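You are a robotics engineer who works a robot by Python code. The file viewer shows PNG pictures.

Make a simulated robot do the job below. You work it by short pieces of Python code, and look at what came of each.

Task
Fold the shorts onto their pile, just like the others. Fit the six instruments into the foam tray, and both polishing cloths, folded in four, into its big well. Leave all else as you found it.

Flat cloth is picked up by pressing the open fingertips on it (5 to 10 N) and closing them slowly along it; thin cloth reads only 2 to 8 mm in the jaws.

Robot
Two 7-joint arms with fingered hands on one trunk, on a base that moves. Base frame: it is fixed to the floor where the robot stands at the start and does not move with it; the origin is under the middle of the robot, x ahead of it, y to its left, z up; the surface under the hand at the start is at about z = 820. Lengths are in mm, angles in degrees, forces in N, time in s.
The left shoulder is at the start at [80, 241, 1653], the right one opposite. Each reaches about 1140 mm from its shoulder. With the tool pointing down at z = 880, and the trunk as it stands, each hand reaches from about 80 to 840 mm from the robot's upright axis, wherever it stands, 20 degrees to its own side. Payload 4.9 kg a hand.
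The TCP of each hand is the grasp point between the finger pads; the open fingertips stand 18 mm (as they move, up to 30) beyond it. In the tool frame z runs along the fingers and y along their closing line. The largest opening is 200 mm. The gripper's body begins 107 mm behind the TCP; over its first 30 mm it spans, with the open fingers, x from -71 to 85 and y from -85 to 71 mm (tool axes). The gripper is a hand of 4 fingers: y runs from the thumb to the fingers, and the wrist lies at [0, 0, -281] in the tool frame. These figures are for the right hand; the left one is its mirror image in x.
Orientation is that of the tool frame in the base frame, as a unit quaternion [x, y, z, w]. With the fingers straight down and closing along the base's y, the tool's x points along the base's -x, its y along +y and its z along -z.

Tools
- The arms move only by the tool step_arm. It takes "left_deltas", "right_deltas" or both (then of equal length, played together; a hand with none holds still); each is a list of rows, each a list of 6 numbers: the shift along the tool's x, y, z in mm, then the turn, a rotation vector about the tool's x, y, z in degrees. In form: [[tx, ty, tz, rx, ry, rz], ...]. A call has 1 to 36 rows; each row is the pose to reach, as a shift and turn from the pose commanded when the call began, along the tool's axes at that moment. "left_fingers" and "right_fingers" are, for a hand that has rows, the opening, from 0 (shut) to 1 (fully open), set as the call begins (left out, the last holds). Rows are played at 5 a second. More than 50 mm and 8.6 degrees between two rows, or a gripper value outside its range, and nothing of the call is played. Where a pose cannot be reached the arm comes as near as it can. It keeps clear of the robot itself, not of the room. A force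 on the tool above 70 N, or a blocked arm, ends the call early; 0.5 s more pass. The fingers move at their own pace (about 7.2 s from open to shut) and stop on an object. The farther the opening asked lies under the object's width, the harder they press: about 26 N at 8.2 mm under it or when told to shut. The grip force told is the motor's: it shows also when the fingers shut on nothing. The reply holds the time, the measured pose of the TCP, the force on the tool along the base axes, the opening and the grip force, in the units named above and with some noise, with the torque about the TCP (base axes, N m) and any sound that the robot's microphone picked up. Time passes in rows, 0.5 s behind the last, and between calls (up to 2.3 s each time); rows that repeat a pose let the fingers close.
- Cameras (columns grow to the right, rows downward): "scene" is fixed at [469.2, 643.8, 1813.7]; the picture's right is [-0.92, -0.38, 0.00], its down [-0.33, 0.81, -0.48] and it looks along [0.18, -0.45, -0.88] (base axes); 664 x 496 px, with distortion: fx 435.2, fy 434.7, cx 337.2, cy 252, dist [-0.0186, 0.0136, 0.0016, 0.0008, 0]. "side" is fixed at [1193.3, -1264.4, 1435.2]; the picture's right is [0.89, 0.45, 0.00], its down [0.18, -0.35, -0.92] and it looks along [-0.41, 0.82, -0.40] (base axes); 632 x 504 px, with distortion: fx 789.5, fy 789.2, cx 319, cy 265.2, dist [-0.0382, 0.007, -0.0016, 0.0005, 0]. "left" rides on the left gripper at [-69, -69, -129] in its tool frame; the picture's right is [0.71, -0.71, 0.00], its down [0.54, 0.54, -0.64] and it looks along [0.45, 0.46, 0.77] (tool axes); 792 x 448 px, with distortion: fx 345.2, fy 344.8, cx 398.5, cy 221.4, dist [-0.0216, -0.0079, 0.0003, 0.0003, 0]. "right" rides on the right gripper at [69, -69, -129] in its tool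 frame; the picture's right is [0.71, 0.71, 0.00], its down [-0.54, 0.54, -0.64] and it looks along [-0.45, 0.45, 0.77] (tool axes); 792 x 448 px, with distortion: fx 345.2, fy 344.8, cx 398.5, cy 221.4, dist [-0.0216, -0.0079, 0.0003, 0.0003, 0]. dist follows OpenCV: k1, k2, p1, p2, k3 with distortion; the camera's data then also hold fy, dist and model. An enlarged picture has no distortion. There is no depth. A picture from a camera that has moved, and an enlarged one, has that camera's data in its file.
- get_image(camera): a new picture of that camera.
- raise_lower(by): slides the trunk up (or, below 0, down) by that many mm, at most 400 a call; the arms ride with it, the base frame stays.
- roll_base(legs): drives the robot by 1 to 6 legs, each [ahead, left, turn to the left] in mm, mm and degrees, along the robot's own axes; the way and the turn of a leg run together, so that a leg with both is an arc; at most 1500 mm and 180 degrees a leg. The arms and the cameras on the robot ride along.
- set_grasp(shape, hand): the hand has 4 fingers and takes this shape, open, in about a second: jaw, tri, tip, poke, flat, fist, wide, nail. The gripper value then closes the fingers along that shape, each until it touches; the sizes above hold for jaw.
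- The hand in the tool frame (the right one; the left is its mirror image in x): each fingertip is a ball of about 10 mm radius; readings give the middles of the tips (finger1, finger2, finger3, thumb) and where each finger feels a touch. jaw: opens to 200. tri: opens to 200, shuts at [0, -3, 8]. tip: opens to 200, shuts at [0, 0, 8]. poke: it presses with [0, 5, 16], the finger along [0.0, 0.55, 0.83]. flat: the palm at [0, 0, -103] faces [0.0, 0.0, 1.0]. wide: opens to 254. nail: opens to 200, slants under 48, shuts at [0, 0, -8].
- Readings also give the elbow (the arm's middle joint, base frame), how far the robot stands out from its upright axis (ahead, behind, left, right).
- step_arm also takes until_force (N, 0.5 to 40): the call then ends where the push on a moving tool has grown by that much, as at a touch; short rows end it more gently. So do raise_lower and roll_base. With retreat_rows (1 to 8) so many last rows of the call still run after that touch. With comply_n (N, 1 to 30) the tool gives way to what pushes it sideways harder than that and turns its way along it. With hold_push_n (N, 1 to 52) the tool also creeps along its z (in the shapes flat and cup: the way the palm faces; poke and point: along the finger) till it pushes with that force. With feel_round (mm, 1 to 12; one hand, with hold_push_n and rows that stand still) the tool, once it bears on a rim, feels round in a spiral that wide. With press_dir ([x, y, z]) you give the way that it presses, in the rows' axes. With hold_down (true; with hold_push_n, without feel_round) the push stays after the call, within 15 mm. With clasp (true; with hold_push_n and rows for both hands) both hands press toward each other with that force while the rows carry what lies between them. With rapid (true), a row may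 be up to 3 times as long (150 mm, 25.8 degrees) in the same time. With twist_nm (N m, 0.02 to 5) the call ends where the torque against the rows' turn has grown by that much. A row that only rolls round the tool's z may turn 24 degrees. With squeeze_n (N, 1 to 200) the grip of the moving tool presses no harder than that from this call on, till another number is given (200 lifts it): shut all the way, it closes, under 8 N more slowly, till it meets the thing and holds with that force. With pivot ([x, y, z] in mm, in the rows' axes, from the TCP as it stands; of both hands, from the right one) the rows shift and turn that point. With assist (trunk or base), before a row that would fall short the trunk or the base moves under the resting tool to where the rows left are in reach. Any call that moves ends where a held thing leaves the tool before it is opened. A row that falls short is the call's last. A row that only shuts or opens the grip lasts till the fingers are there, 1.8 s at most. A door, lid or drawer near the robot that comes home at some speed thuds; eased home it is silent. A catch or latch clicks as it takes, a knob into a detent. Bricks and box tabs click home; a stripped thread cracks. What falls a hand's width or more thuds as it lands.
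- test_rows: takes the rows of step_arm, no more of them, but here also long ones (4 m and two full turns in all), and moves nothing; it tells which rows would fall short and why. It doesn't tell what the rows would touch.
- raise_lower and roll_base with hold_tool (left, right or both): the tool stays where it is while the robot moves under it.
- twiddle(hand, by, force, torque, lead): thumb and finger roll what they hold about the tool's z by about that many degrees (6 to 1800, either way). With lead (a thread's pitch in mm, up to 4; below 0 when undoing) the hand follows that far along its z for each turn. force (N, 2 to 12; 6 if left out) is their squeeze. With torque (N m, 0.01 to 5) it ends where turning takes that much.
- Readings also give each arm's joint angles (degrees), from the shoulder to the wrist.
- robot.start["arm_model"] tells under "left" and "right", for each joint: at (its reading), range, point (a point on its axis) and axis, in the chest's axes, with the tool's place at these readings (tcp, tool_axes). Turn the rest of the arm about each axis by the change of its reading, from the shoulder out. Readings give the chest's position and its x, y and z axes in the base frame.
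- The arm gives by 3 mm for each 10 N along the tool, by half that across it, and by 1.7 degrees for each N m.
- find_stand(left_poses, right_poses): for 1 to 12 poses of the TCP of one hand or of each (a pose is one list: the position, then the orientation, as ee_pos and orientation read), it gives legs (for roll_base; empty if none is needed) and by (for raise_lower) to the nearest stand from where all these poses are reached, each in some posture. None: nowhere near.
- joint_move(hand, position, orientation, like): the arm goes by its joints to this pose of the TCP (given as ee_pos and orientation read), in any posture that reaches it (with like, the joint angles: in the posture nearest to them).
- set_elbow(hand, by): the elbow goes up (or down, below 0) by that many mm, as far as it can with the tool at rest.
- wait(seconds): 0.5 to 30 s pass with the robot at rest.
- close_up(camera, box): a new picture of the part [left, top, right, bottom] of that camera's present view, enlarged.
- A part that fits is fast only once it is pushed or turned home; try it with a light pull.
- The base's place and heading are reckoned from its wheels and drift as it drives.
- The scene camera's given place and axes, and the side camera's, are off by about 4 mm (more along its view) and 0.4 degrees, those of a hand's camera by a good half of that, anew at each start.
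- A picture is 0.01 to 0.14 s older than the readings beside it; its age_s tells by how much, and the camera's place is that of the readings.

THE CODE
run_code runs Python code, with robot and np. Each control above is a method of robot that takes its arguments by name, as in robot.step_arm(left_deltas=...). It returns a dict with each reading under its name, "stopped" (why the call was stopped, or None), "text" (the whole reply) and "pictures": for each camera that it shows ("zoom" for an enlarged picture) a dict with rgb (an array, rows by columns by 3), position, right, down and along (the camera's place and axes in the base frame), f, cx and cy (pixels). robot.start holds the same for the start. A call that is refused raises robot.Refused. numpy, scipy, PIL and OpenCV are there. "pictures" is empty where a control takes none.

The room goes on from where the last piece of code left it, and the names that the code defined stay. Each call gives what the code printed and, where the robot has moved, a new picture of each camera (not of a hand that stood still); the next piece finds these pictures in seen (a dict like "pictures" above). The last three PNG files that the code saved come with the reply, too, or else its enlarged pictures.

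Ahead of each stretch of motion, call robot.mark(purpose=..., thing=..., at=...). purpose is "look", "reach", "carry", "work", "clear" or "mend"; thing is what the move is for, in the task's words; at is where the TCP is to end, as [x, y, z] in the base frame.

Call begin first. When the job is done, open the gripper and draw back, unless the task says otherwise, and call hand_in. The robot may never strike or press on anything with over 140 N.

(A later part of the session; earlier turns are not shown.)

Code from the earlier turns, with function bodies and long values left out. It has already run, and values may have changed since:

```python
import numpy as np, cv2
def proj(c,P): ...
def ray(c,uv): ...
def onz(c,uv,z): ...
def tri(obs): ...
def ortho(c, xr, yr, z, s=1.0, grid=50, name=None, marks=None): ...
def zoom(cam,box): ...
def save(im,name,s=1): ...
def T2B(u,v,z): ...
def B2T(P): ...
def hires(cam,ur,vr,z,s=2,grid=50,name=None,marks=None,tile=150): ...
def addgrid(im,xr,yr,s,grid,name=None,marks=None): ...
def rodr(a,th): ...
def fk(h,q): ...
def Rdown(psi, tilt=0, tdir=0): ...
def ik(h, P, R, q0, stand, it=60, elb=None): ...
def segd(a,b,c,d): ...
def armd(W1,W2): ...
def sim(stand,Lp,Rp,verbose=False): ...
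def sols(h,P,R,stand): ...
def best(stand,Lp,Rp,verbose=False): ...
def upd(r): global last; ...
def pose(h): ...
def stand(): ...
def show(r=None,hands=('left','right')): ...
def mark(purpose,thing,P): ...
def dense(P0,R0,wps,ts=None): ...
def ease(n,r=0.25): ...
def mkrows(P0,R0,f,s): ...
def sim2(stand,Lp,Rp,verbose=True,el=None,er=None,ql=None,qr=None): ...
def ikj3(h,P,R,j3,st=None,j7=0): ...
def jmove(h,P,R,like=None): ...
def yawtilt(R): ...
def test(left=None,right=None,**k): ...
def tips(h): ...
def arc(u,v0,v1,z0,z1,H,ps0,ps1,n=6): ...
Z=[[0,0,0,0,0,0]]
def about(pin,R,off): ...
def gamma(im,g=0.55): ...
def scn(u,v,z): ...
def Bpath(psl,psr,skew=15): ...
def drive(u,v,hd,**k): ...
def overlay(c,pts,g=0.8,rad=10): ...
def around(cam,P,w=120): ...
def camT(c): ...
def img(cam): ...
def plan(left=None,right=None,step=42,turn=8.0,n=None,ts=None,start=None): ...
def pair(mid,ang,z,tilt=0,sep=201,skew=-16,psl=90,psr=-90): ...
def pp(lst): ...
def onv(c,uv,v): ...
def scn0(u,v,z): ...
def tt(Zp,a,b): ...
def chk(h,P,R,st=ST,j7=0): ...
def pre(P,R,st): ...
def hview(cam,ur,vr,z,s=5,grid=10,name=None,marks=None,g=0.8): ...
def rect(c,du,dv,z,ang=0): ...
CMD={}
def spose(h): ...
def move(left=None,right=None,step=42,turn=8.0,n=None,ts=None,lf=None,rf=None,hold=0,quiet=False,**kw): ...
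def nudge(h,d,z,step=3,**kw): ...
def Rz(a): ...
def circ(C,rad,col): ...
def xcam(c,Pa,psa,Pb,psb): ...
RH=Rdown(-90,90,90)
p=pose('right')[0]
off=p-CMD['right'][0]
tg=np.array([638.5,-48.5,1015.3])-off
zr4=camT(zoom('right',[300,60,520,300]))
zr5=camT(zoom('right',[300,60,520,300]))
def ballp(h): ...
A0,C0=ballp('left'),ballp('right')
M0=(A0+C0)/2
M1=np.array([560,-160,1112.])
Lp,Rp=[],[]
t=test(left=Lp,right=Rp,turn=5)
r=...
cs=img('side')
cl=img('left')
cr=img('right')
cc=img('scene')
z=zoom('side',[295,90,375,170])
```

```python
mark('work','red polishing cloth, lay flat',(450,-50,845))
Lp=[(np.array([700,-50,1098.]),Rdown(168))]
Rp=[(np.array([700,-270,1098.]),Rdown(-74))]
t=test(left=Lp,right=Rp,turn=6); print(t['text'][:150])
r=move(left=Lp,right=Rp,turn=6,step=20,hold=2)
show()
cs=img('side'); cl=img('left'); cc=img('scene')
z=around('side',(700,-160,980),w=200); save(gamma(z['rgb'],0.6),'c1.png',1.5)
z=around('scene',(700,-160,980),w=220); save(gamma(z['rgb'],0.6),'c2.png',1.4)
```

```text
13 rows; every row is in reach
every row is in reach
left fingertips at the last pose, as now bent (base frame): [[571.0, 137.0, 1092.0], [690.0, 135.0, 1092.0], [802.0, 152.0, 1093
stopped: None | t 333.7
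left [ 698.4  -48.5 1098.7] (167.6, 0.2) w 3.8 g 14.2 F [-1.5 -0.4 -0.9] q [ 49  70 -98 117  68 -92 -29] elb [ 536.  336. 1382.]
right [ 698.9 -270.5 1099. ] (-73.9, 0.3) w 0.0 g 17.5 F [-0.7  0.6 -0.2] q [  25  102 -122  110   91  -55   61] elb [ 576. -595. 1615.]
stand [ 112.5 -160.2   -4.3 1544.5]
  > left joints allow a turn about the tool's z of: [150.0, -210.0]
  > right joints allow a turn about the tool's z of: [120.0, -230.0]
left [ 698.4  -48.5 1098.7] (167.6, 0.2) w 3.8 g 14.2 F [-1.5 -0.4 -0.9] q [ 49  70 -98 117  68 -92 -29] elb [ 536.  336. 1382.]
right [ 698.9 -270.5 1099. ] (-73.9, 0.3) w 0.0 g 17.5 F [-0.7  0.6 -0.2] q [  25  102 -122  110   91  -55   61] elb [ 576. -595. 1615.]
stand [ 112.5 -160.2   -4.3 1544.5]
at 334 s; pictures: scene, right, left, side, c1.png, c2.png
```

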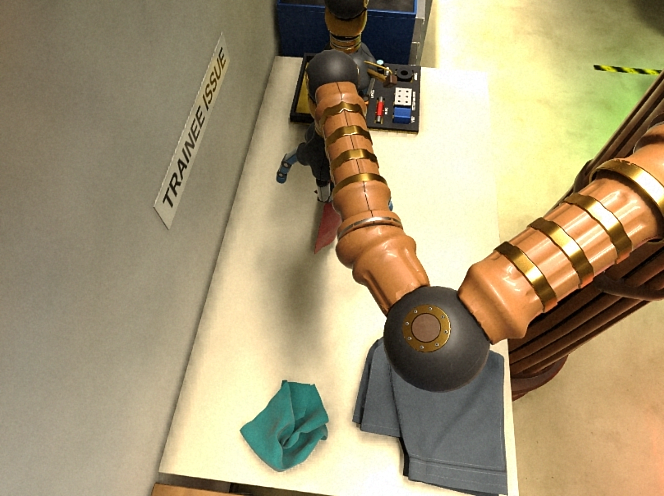

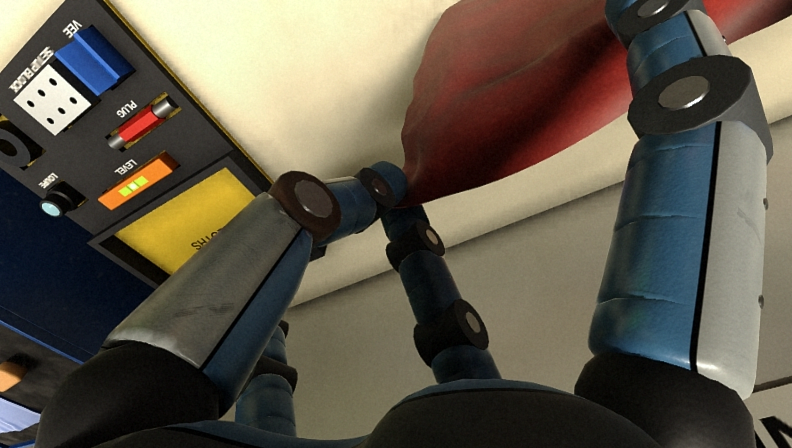

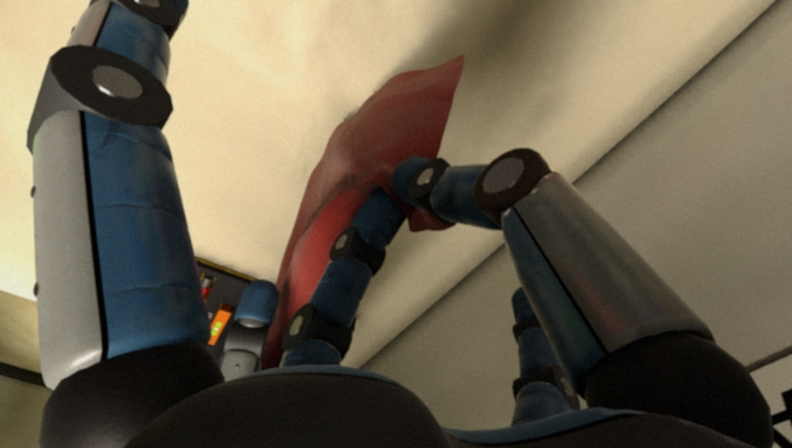

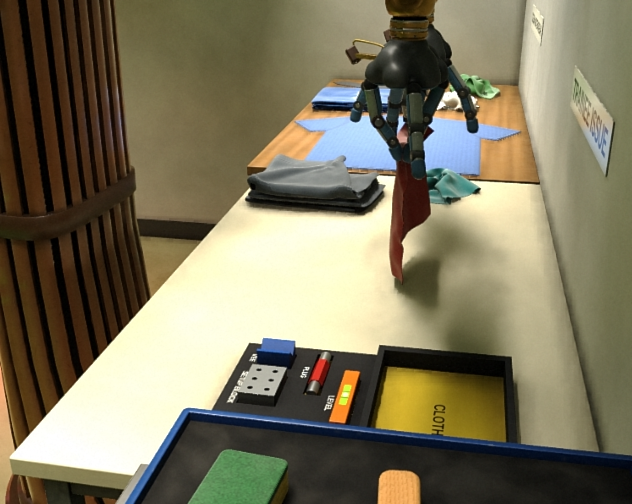

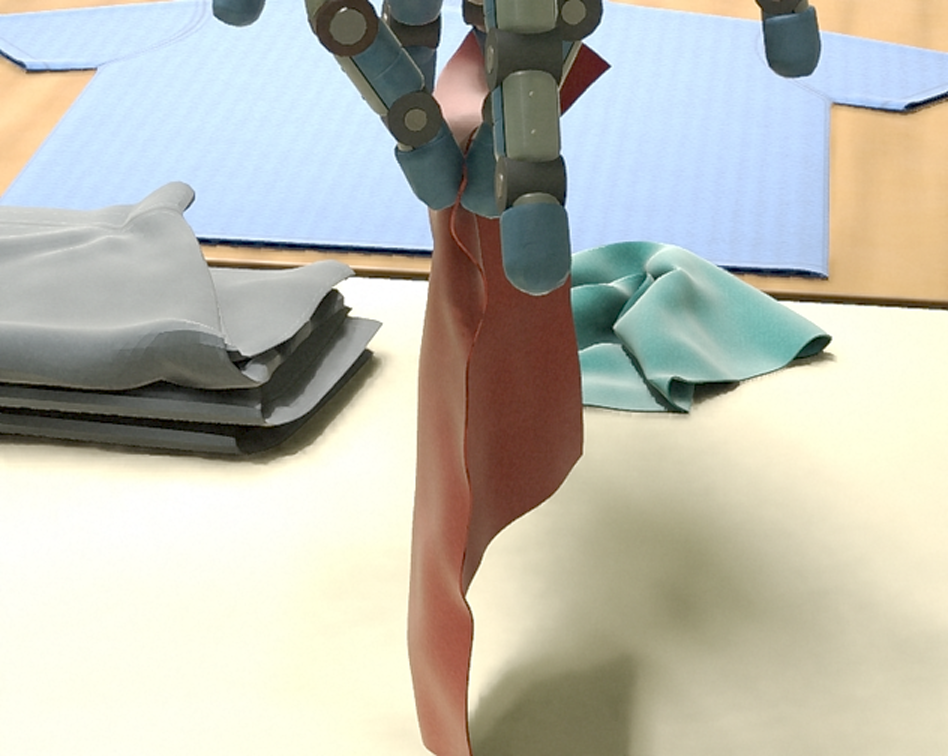

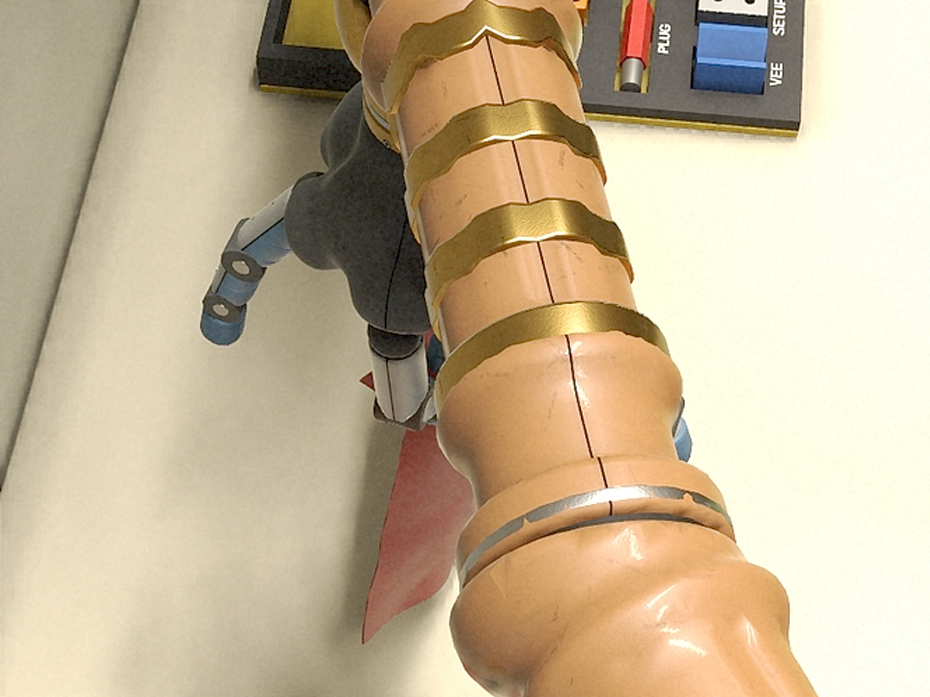

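```python
Lp=[(np.array([675,-50,1058.]),Rdown(168)),(np.array([540,-50,945.]),Rdown(168))]
Rp=[(np.array([675,-270,1058.]),Rdown(-74)),(np.array([540,-270,945.]),Rdown(-74,15,16))]
t=test(left=Lp+[(np.array([440,-50,862.]),Rdown(160))],right=Rp+[(np.array([435,-270,850.]),Rdown(-74,35,16))],turn=6); print(t['text'][:250])
r=move(left=Lp,right=Rp,turn=6,step=17)
show()
z=around('side',(630,-160,880),w=200); save(gamma(z['rgb'],0.6),'c1.png',1.5)
z=around('scene',(630,-160,850),w=220); save(gamma(z['rgb'],0.6),'c2.png',1.4)
```

```text
11 rows; right hand would fall short: row 9, 10, 11 (row 9: joint 3 at its end (1 is at the shoulder); short by 20.0 mm and 3.0 degrees; another posture of the arm reaches the last pose; with assist the robot looks for a place from which the rows are in reach)
right hand would fall short: row 9, 10, 11 (row 9: joint 3 at its end (1 is at the shoulder); short by 20.0 mm and 3.0 degrees; another posture of the arm reaches the last pose; with assist the robot looks for a place from which the rows are in reach
stopped: None | t 340.6
left [538.  -49.1 945.9] (167.6, 0.2) w 3.8 g 13.3 F [-0.7 -1.7  0. ] q [  58   59 -124  126   45  -84  -19] elb [ 458.  353. 1297.]
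right [ 538.7 -270.5  945.7] (-74.2, 14.8) w 0.0 g 17.7 F [ 1.2 -0.5  0.8] q [  29   81 -139  128   31  -62  102] elb [ 554. -626. 1447.]
stand [ 112.5 -160.2   -4.3 1546.1]
  > left joints allow a turn about the tool's z of: [190.0, -230.0]
  > right joints allow a turn about the tool's z of: [150.0, -290.0]
left [538.  -49.1 945.9] (167.6, 0.2) w 3.8 g 13.3 F [-0.7 -1.7  0. ] q [  58   59 -124  126   45  -84  -19] elb [ 458.  353. 1297.]
right [ 538.7 -270.5  945.7] (-74.2, 14.8) w 0.0 g 17.7 F [ 1.2 -0.5  0.8] q [  29   81 -139  128   31  -62  102] elb [ 554. -626. 1447.]
stand [ 112.5 -160.2   -4.3 1546.1]
at 341 s; pictures: scene, right, left, side, c1.png, c2.png
```

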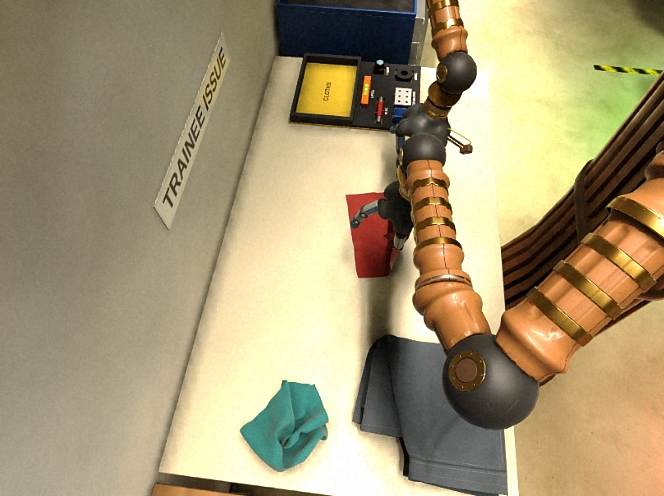

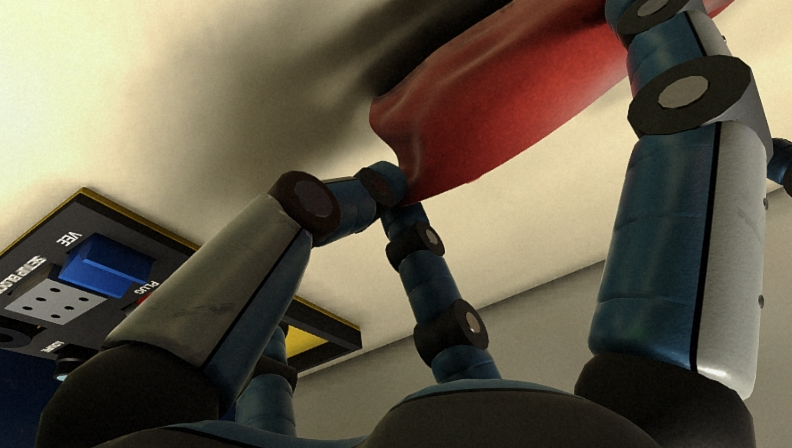

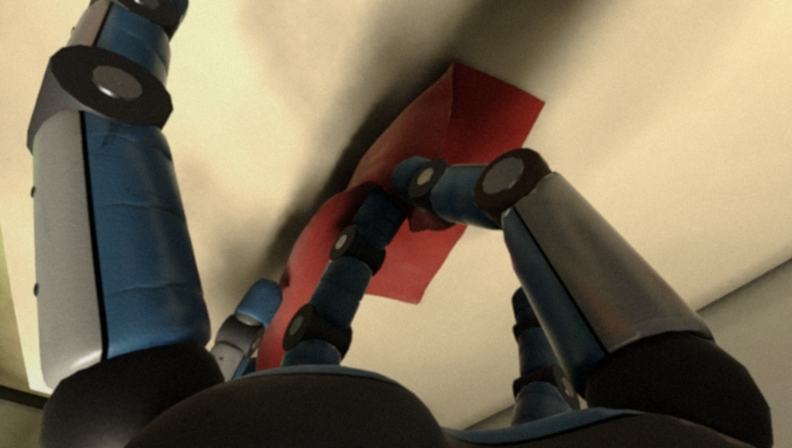

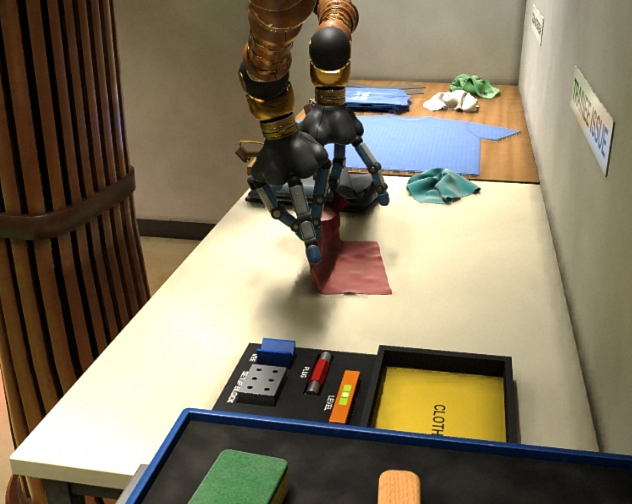

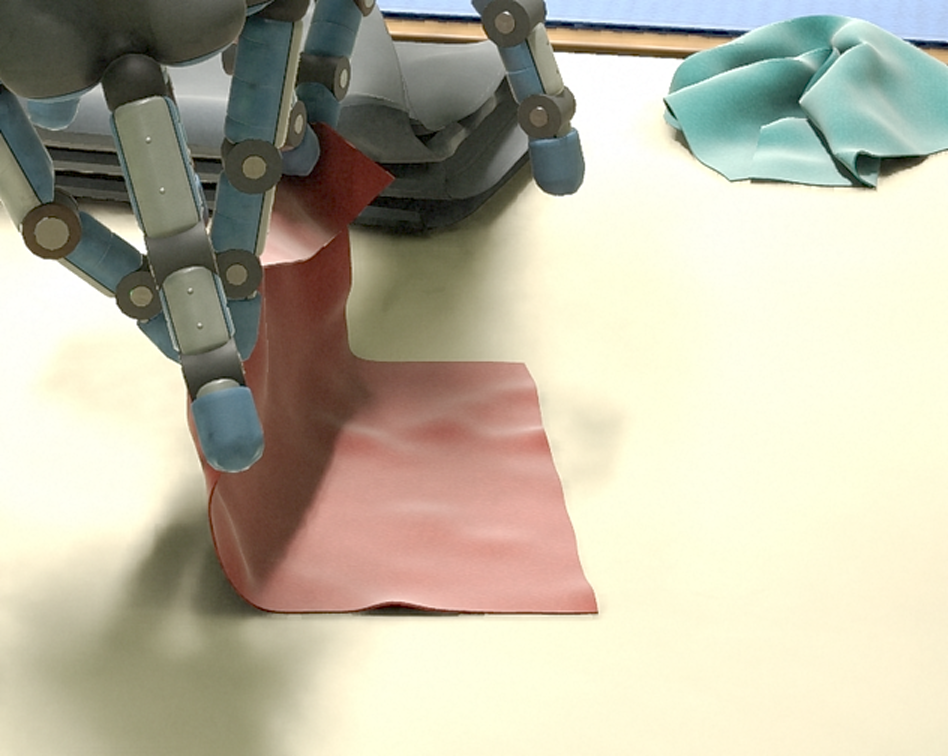

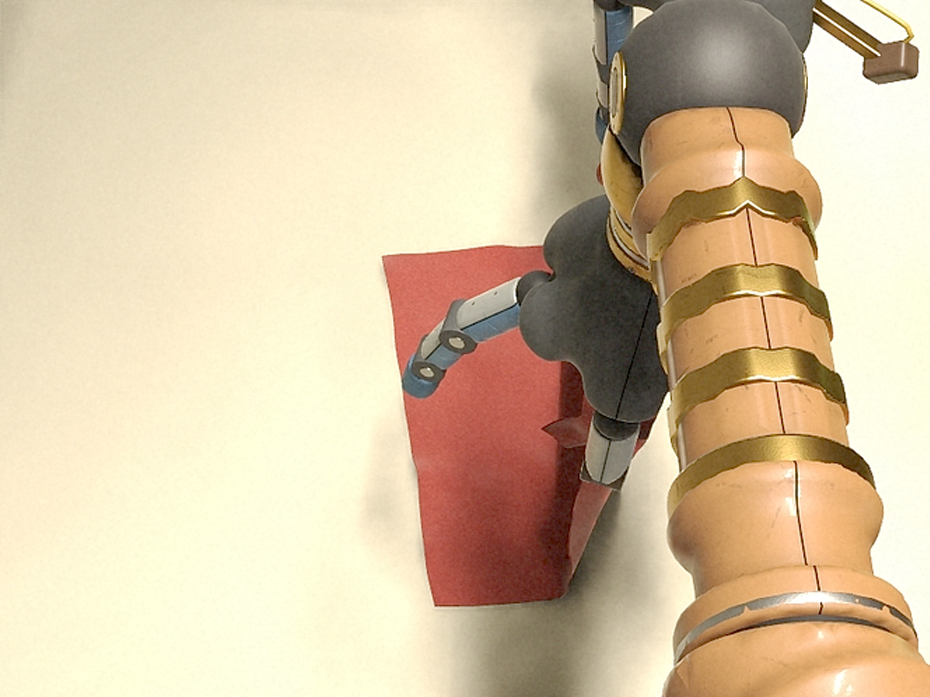

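```python
hires('scene',(500,720),(-320,0),822,s=3,grid=20,name='c1.png')
cs=img('side'); cl=img('left'); cc=img('scene')
zs=camT(around('side',(630,-160,880),w=200))
print('D side',onz(zs,(598/1.5,611/1.5),822),'B side',onz(zs,(526/1.5,363/1.5),822))
print('left cam B',onz(cl,(546,101),822),'D',onz(cl,(420,304),822))
zl=camT(zoom('left',[330,40,570,330])); save(gamma(zl['rgb'],0.5),'c2.png',1.6)
print(ballp('left'),ballp('right'))
```

```text
D side [ 691.79498458 -246.05470332  822.        ] B side [633.84550189   7.72993981 822.        ]
left cam B [628.43493553  11.70666371 822.        ] D [ 691.49743182 -242.6409061   822.        ]
[538.02009105 -49.11661888 937.90003197] [ 540.67039345 -269.88738476  937.96370736]
at 344 s; pictures: c1.png, c2.png
```

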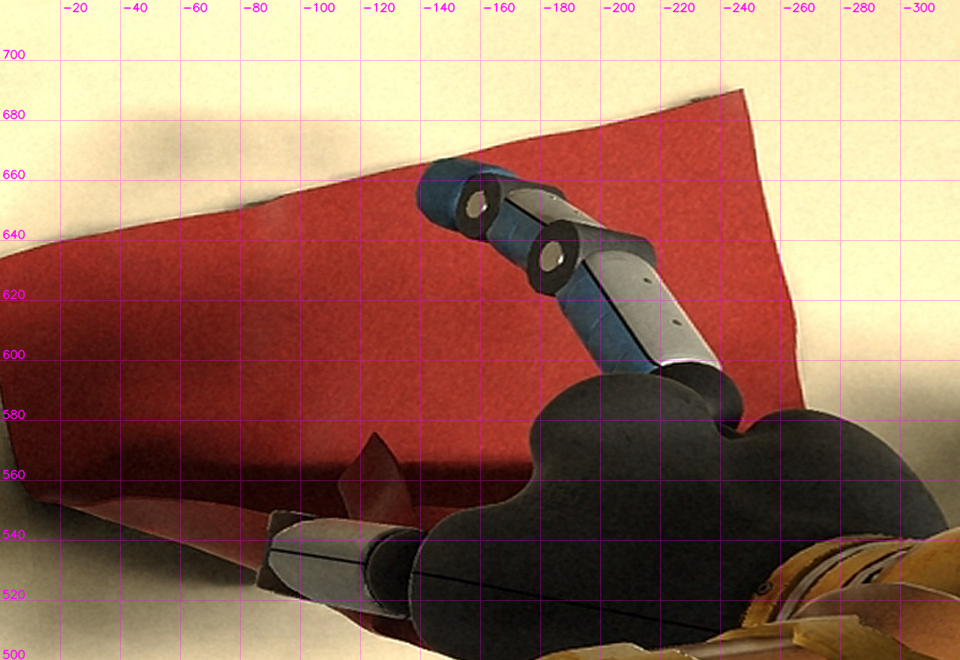

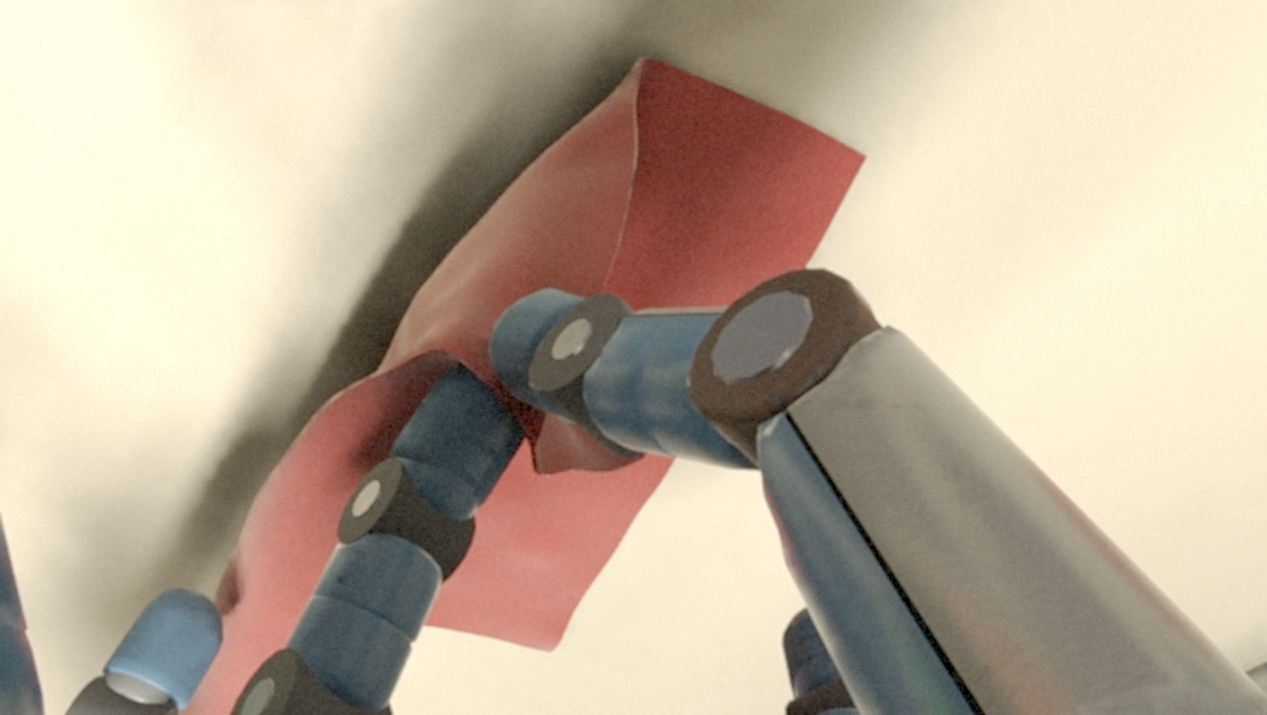

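```python
Bc=np.array([629,11.]); Dc=np.array([691,-243.])
nn=(Bc-Dc)/np.linalg.norm(Bc-Dc); ee=np.array([nn[1],-nn[0]]); an=np.degrees(np.arctan2(ee[1],ee[0])); print(an)
def tcp_from_ball(xy,h,R): return (np.array([xy[0],xy[1],821+h])-R[:,2]*8,R)
def LW(e,n,h,psi): return tcp_from_ball(Bc+e*ee-n*nn,h,Rdown(psi))
def RW(e,n,h,psi,tl): return tcp_from_ball(Dc+e*ee+n*nn,h,Rdown(psi,tl,psi+90))
Lp=[LW(-118,28,98,180),LW(-92,23,80,195),LW(-62,22,52,208),LW(-46,22,31,215)]
Rp=[RW(-125,11,110,-66,7),RW(-78,12,92,-61,-4),RW(-42,12,58,-60.5,-14),RW(-25,12,31,-60.5,-20)]
for a,b in zip(Lp,Rp): print(np.round(a[0]),np.round(b[0]),np.round(np.linalg.norm(a[0]-b[0])))
t=test(left=Lp,right=Rp,turn=5,step=15); print(t['text'])
mark('work','red polishing cloth, first fold',Rp[-1][0])
if 'short' not in t['text']:
    r=move(left=Lp,right=Rp,turn=5,step=15)
    show()
    hires('scene',(470,730),(-320,40),828,s=3,grid=20,name='c1.png')
    z=around('side',(610,-160,850),w=140); save(gamma(z['rgb'],0.6),'c2.png',1.5)
```

```text
13.717346318360326
[521. -44. 927.] [ 566. -262.  939.] 223.0
[545. -33. 909.] [ 613. -250.  921.] 227.0
[574. -25. 881.] [ 649. -240.  887.] 228.0
[590. -21. 860.] [ 666. -236.  860.] 228.0
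17 rows; every row is in reach
every row is in reach
left fingertips at the last pose, as now bent (base frame): [[500.0, 53.0, 854.0], [581.0, 138.0, 853.0], [644.0, 233.0, 854.0], [565.0, 149.0, 853.0]]
right fingertips at the last pose, as now bent (base frame): [[622.0, 37.0, 854.0], [711.0, -44.0, 847.0], [792.0, -128.0, 856.0], [699.0, -49.0, 854.0]]
stopped: None | t 348.1
left [587.9 -19.7 860.7] (-145.2, 0.1) w 3.8 g 14.1 F [-1.5 -1.3  0. ] q [  68   46 -122  111   38  -84    8] elb [ 379.  331. 1219.]
right [ 665.5 -235.5  860.3] (-60.3, 20.0) w 0.0 g 17.5 F [ 0.9  1.3 -2.7] q [   9   72 -125   73   93  -68   32] elb [ 588. -474. 1385.]
stand [ 112.5 -160.2   -4.3 1545.4]
  > left joints allow a turn about the tool's z of: [220.0, -190.0]
  > right joints allow a turn about the tool's z of: [140.0, -200.0]
left [587.9 -19.7 860.7] (-145.2, 0.1) w 3.8 g 14.1 F [-1.5 -1.3  0. ] q [  68   46 -122  111   38  -84    8] elb [ 379.  331. 1219.]
right [ 665.5 -235.5  860.3] (-60.3, 20.0) w 0.0 g 17.5 F [ 0.9  1.3 -2.7] q [   9   72 -125   73   93  -68   32] elb [ 588. -474. 1385.]
stand [ 112.5 -160.2   -4.3 1545.4]
at 349 s; pictures: scene, right, left, side, c1.png, c2.png
```

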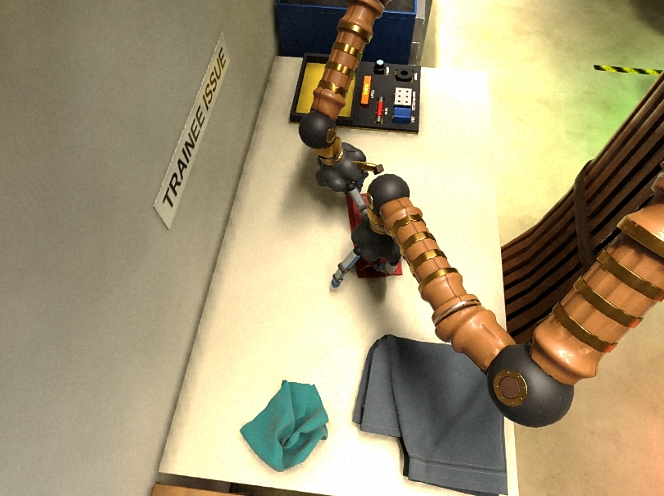

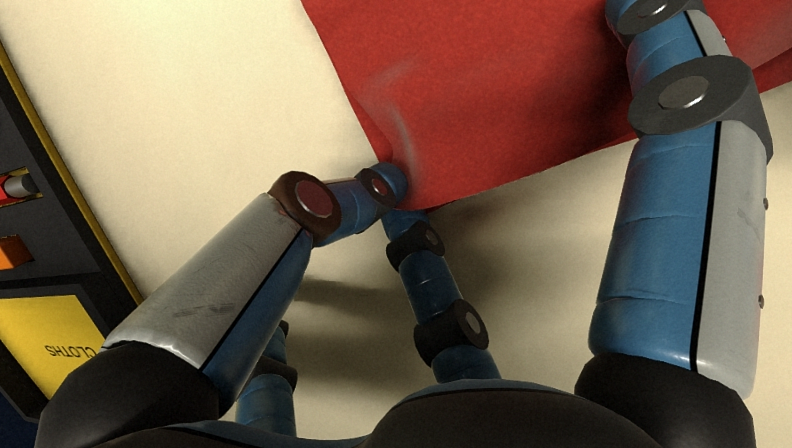

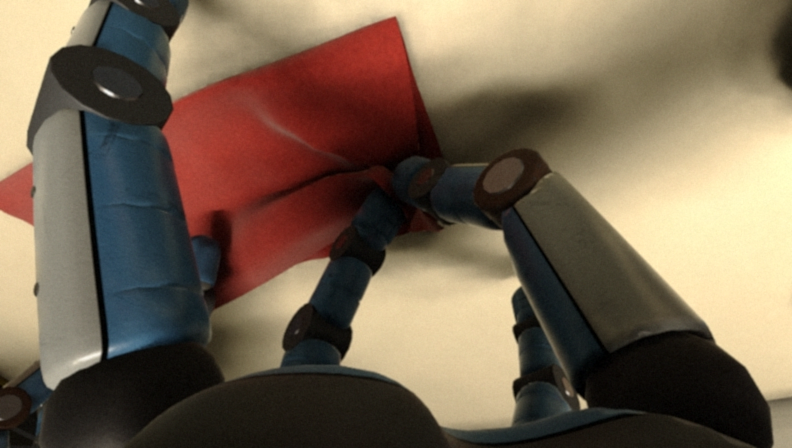

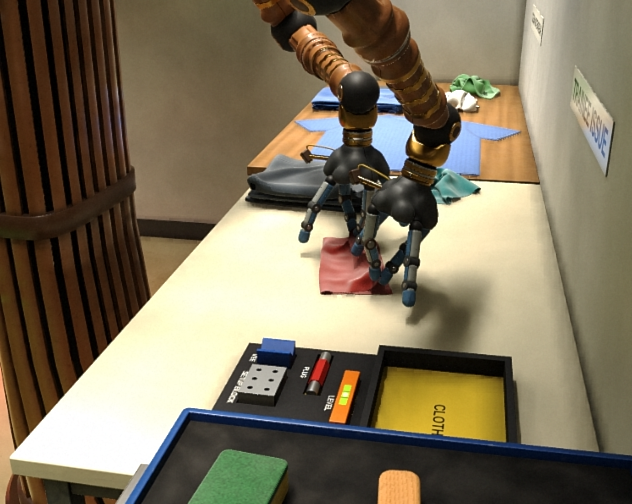

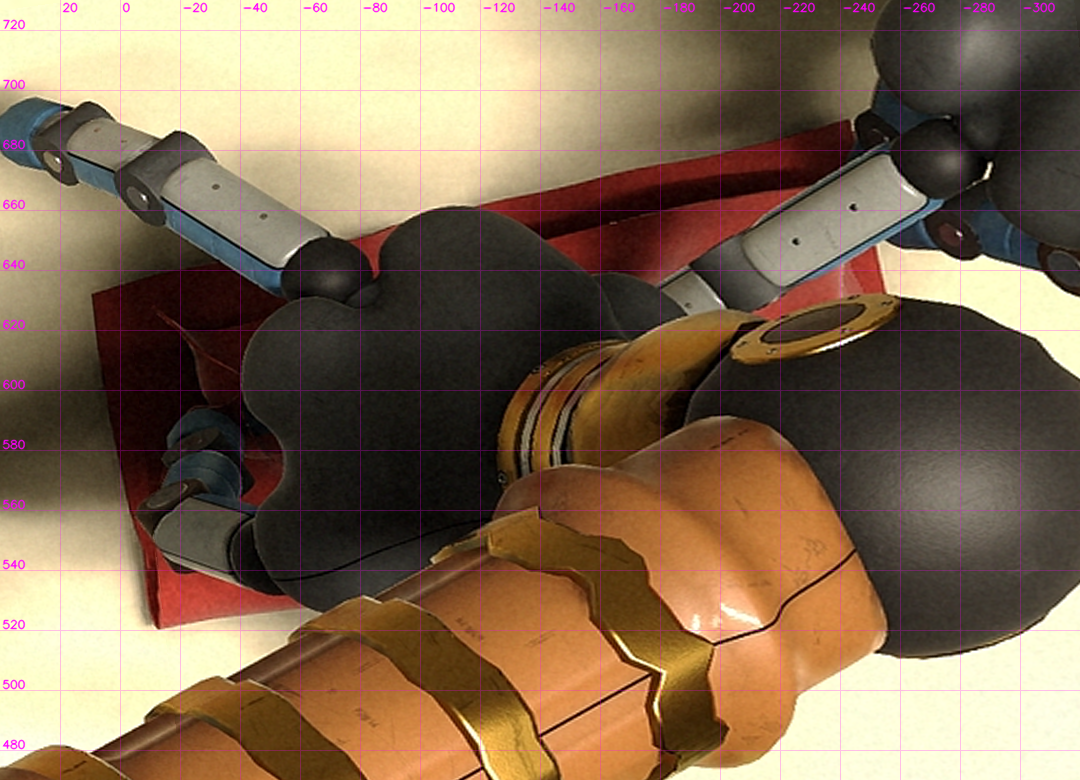

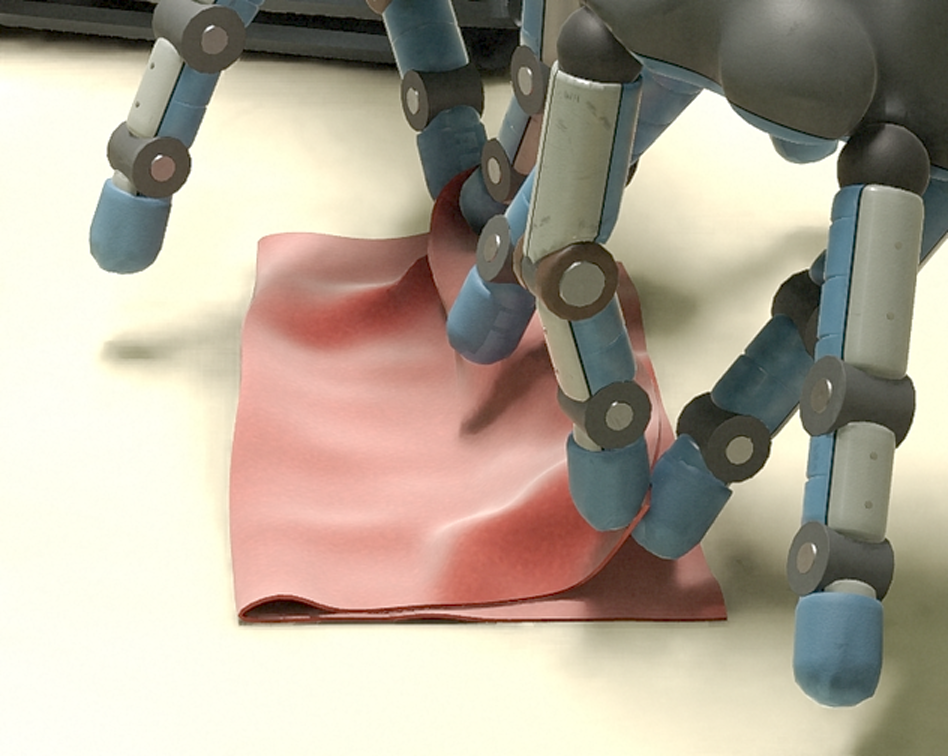

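```python
zs=camT(around('side',(610,-160,850),w=140))
def onplane(c,uv,P0,N):
    a=onz(c,uv,800.); o=np.array(c['position']); d=a-o
    return o+d*((P0-o)@N)/(d@N)
def cf(P): return np.round([ (P[:2]-Dc)@ee,(P[:2]-Dc)@nn,P[2]-821],1)
N=np.array([nn[0],nn[1],0])
Dp=onz(zs,(726/1.5,619/1.5),822); print('D',Dp,cf(Dp),'fold R',cf(onz(zs,(238/1.5,620/1.5),822)),'fold L',cf(onz(zs,(258/1.5,243/1.5),826)))
pts=[(726,619),(250,620),(238,614),(255,602),(290,596),(335,611),(420,608),(500,603),(570,590),(605,565),(632,535),(648,505)]
Q=np.array([onplane(zs,(x/1.5,y/1.5),Dp+N*k*0.6,N) for k,(x,y) in enumerate(pts)])
print([cf(q) for q in Q]); print(np.linalg.norm(np.diff(Q,axis=0),axis=1).sum(), cf(ballp('right')), cf(ballp('left')))
hview('left',(480,720),(-290,40),826,s=3,grid=20,name='c1.png')
z=zoom('left',[330,110,520,290]); save(gamma(z['rgb'],0.5),'c2.png',1.5)
z=zoom('scene',[335,235,410,290]); save(gamma(z['rgb'],0.5),'c3.png',1.5)
```

```text
D [ 691.86972307 -247.83761758  822.        ] [-0.3 -4.9  1. ] fold R [-131.6    1.5    1. ] fold L [-110.4  269.2    5. ]
[array([-0.3, -4.9,  1. ]), array([-128.7,   -4.3,    3.7]), array([-131.9,   -3.7,    5.3]), array([-127.3,   -3.1,    8.4]), array([-117.8,   -2.5,    9.7]), array([-105.7,   -1.9,    4.6]), array([-82.7,  -1.3,   4.7]), array([-61.1,  -0.7,   5.3]), array([-42.2,  -0.1,   8.4]), array([-32.8,   0.5,  15.3]), array([-25.7,   1.1,  23.7]), array([-21.6,   1.7,  32.2])]
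256.2312557018728 [-25.7  12.6  31.8] [-47.2 241.3  31.7]
at 350 s; pictures: c1.png, c2.png, c3.png
```

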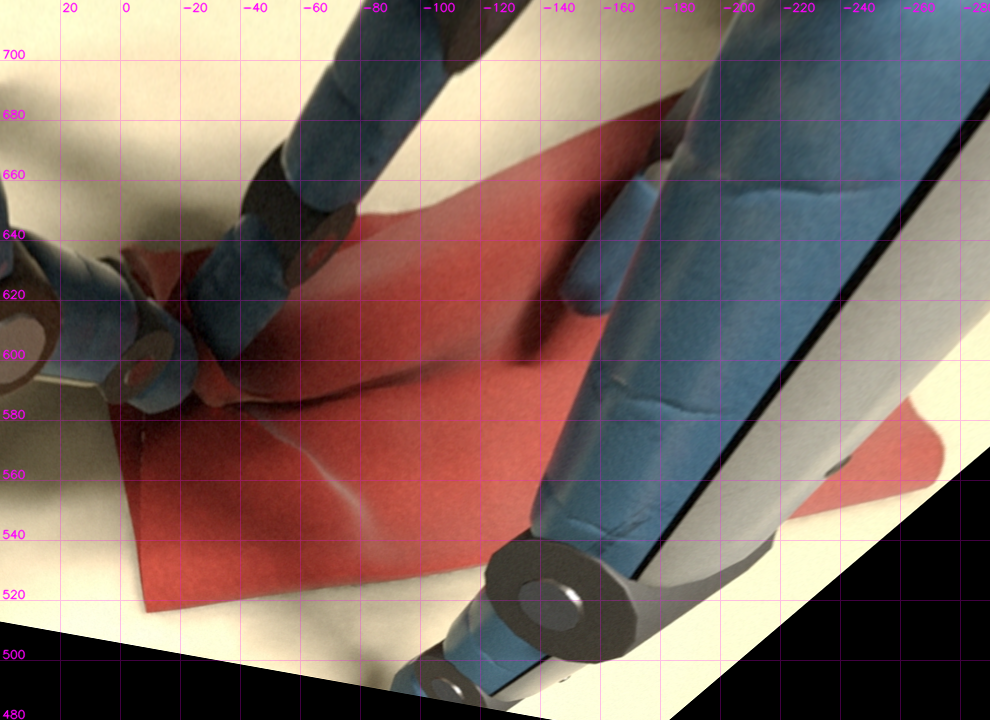

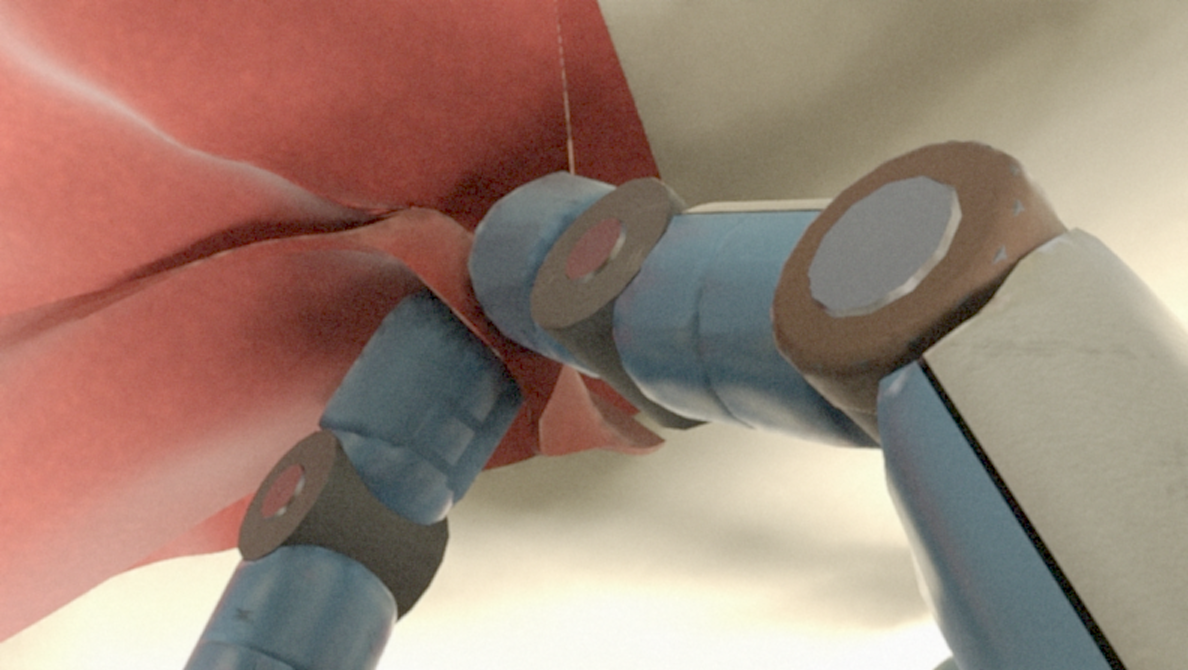

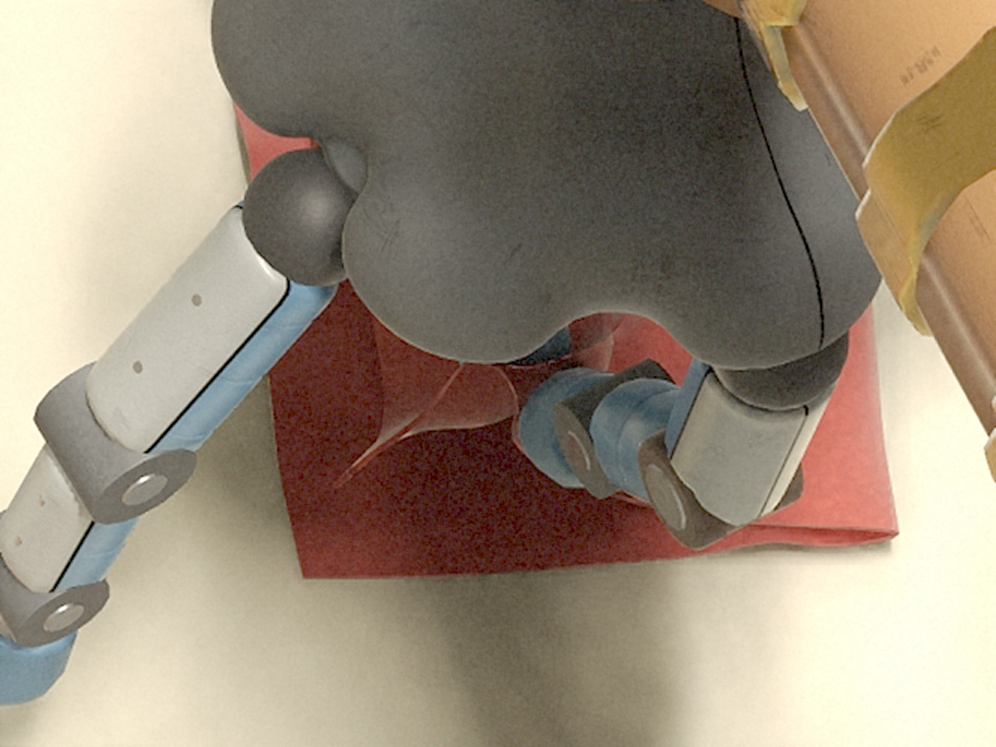

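```python
Lp=[LW(-95,23,62,210),LW(-148,26,72,205),LW(-112,24,66,208),LW(-86,21,47,212),LW(-71,20,21,215)]
Rp=[RW(-56,12,72,-60.5,-14),RW(-108,12,112,-60.5,-8),RW(-72,12,99,-60.5,-10),RW(-41,12,66,-60.5,-15),RW(-21,12,21,-60.5,-20)]
for a,b in zip(Lp,Rp): print(np.round(a[0]),np.round(b[0]),np.round(np.linalg.norm(a[0]+a[1][:,2]*8-b[0]-b[1][:,2]*8)))
t=test(left=Lp,right=Rp,turn=5,step=16); print(t['text'][:100])
mark('mend','red polishing cloth, first fold',Rp[-1][0])
if 'short' not in t['text']:
    r=move(left=Lp,right=Rp,turn=5,step=16)
    show()
    hview('left',(470,720),(-290,40),826,s=3,grid=20,name='c1.png')
    zs=camT(around('side',(610,-160,850),w=140)); save(gamma(zs['rgb'],0.6),'c2.png',1.5)
    z=zoom('scene',[335,235,415,295]); save(gamma(z['rgb'],0.5),'c3.png',1.5)
```

```text
[542. -34. 891.] [ 635. -244.  901.] 230.0
[491. -49. 901.] [ 584. -256.  941.] 231.0
[526. -39. 895.] [ 619. -248.  928.] 231.0
[550. -30. 876.] [ 650. -240.  895.] 234.0
[565. -25. 850.] [ 670. -235.  850.] 235.0
25 rows; every row is in reach
every row is in reach
left fingertips at the last pose, as now bent (base frame): [[477.0, 41.0, 844
stopped: None | t 355.8
left [562.8 -23.6 850.7] (-145.4, 0.1) w 3.8 g 14.1 F [-1.6 -1.6  0. ] q [  70   46 -126  112   36  -83   10] elb [ 370.  336. 1217.]
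right [ 668.8 -234.7  850.4] (-60.2, 20.0) w 0.0 g 18.2 F [-1.4  1.4 -0.6] q [   8   72 -126   71   94  -68   31] elb [ 588. -467. 1380.]
stand [ 112.5 -160.2   -4.3 1545.1]
  > left joints allow a turn about the tool's z of: [220.0, -190.0]
  > right joints allow a turn about the tool's z of: [140.0, -200.0]
left [562.8 -23.6 850.7] (-145.4, 0.1) w 3.8 g 14.1 F [-1.6 -1.6  0. ] q [  70   46 -126  112   36  -83   10] elb [ 370.  336. 1217.]
right [ 668.8 -234.7  850.4] (-60.2, 20.0) w 0.0 g 18.2 F [-1.4  1.4 -0.6] q [   8   72 -126   71   94  -68   31] elb [ 588. -467. 1380.]
stand [ 112.5 -160.2   -4.3 1545.1]
at 356 s; pictures: scene, right, left, side, c1.png, c2.png, c3.png
```

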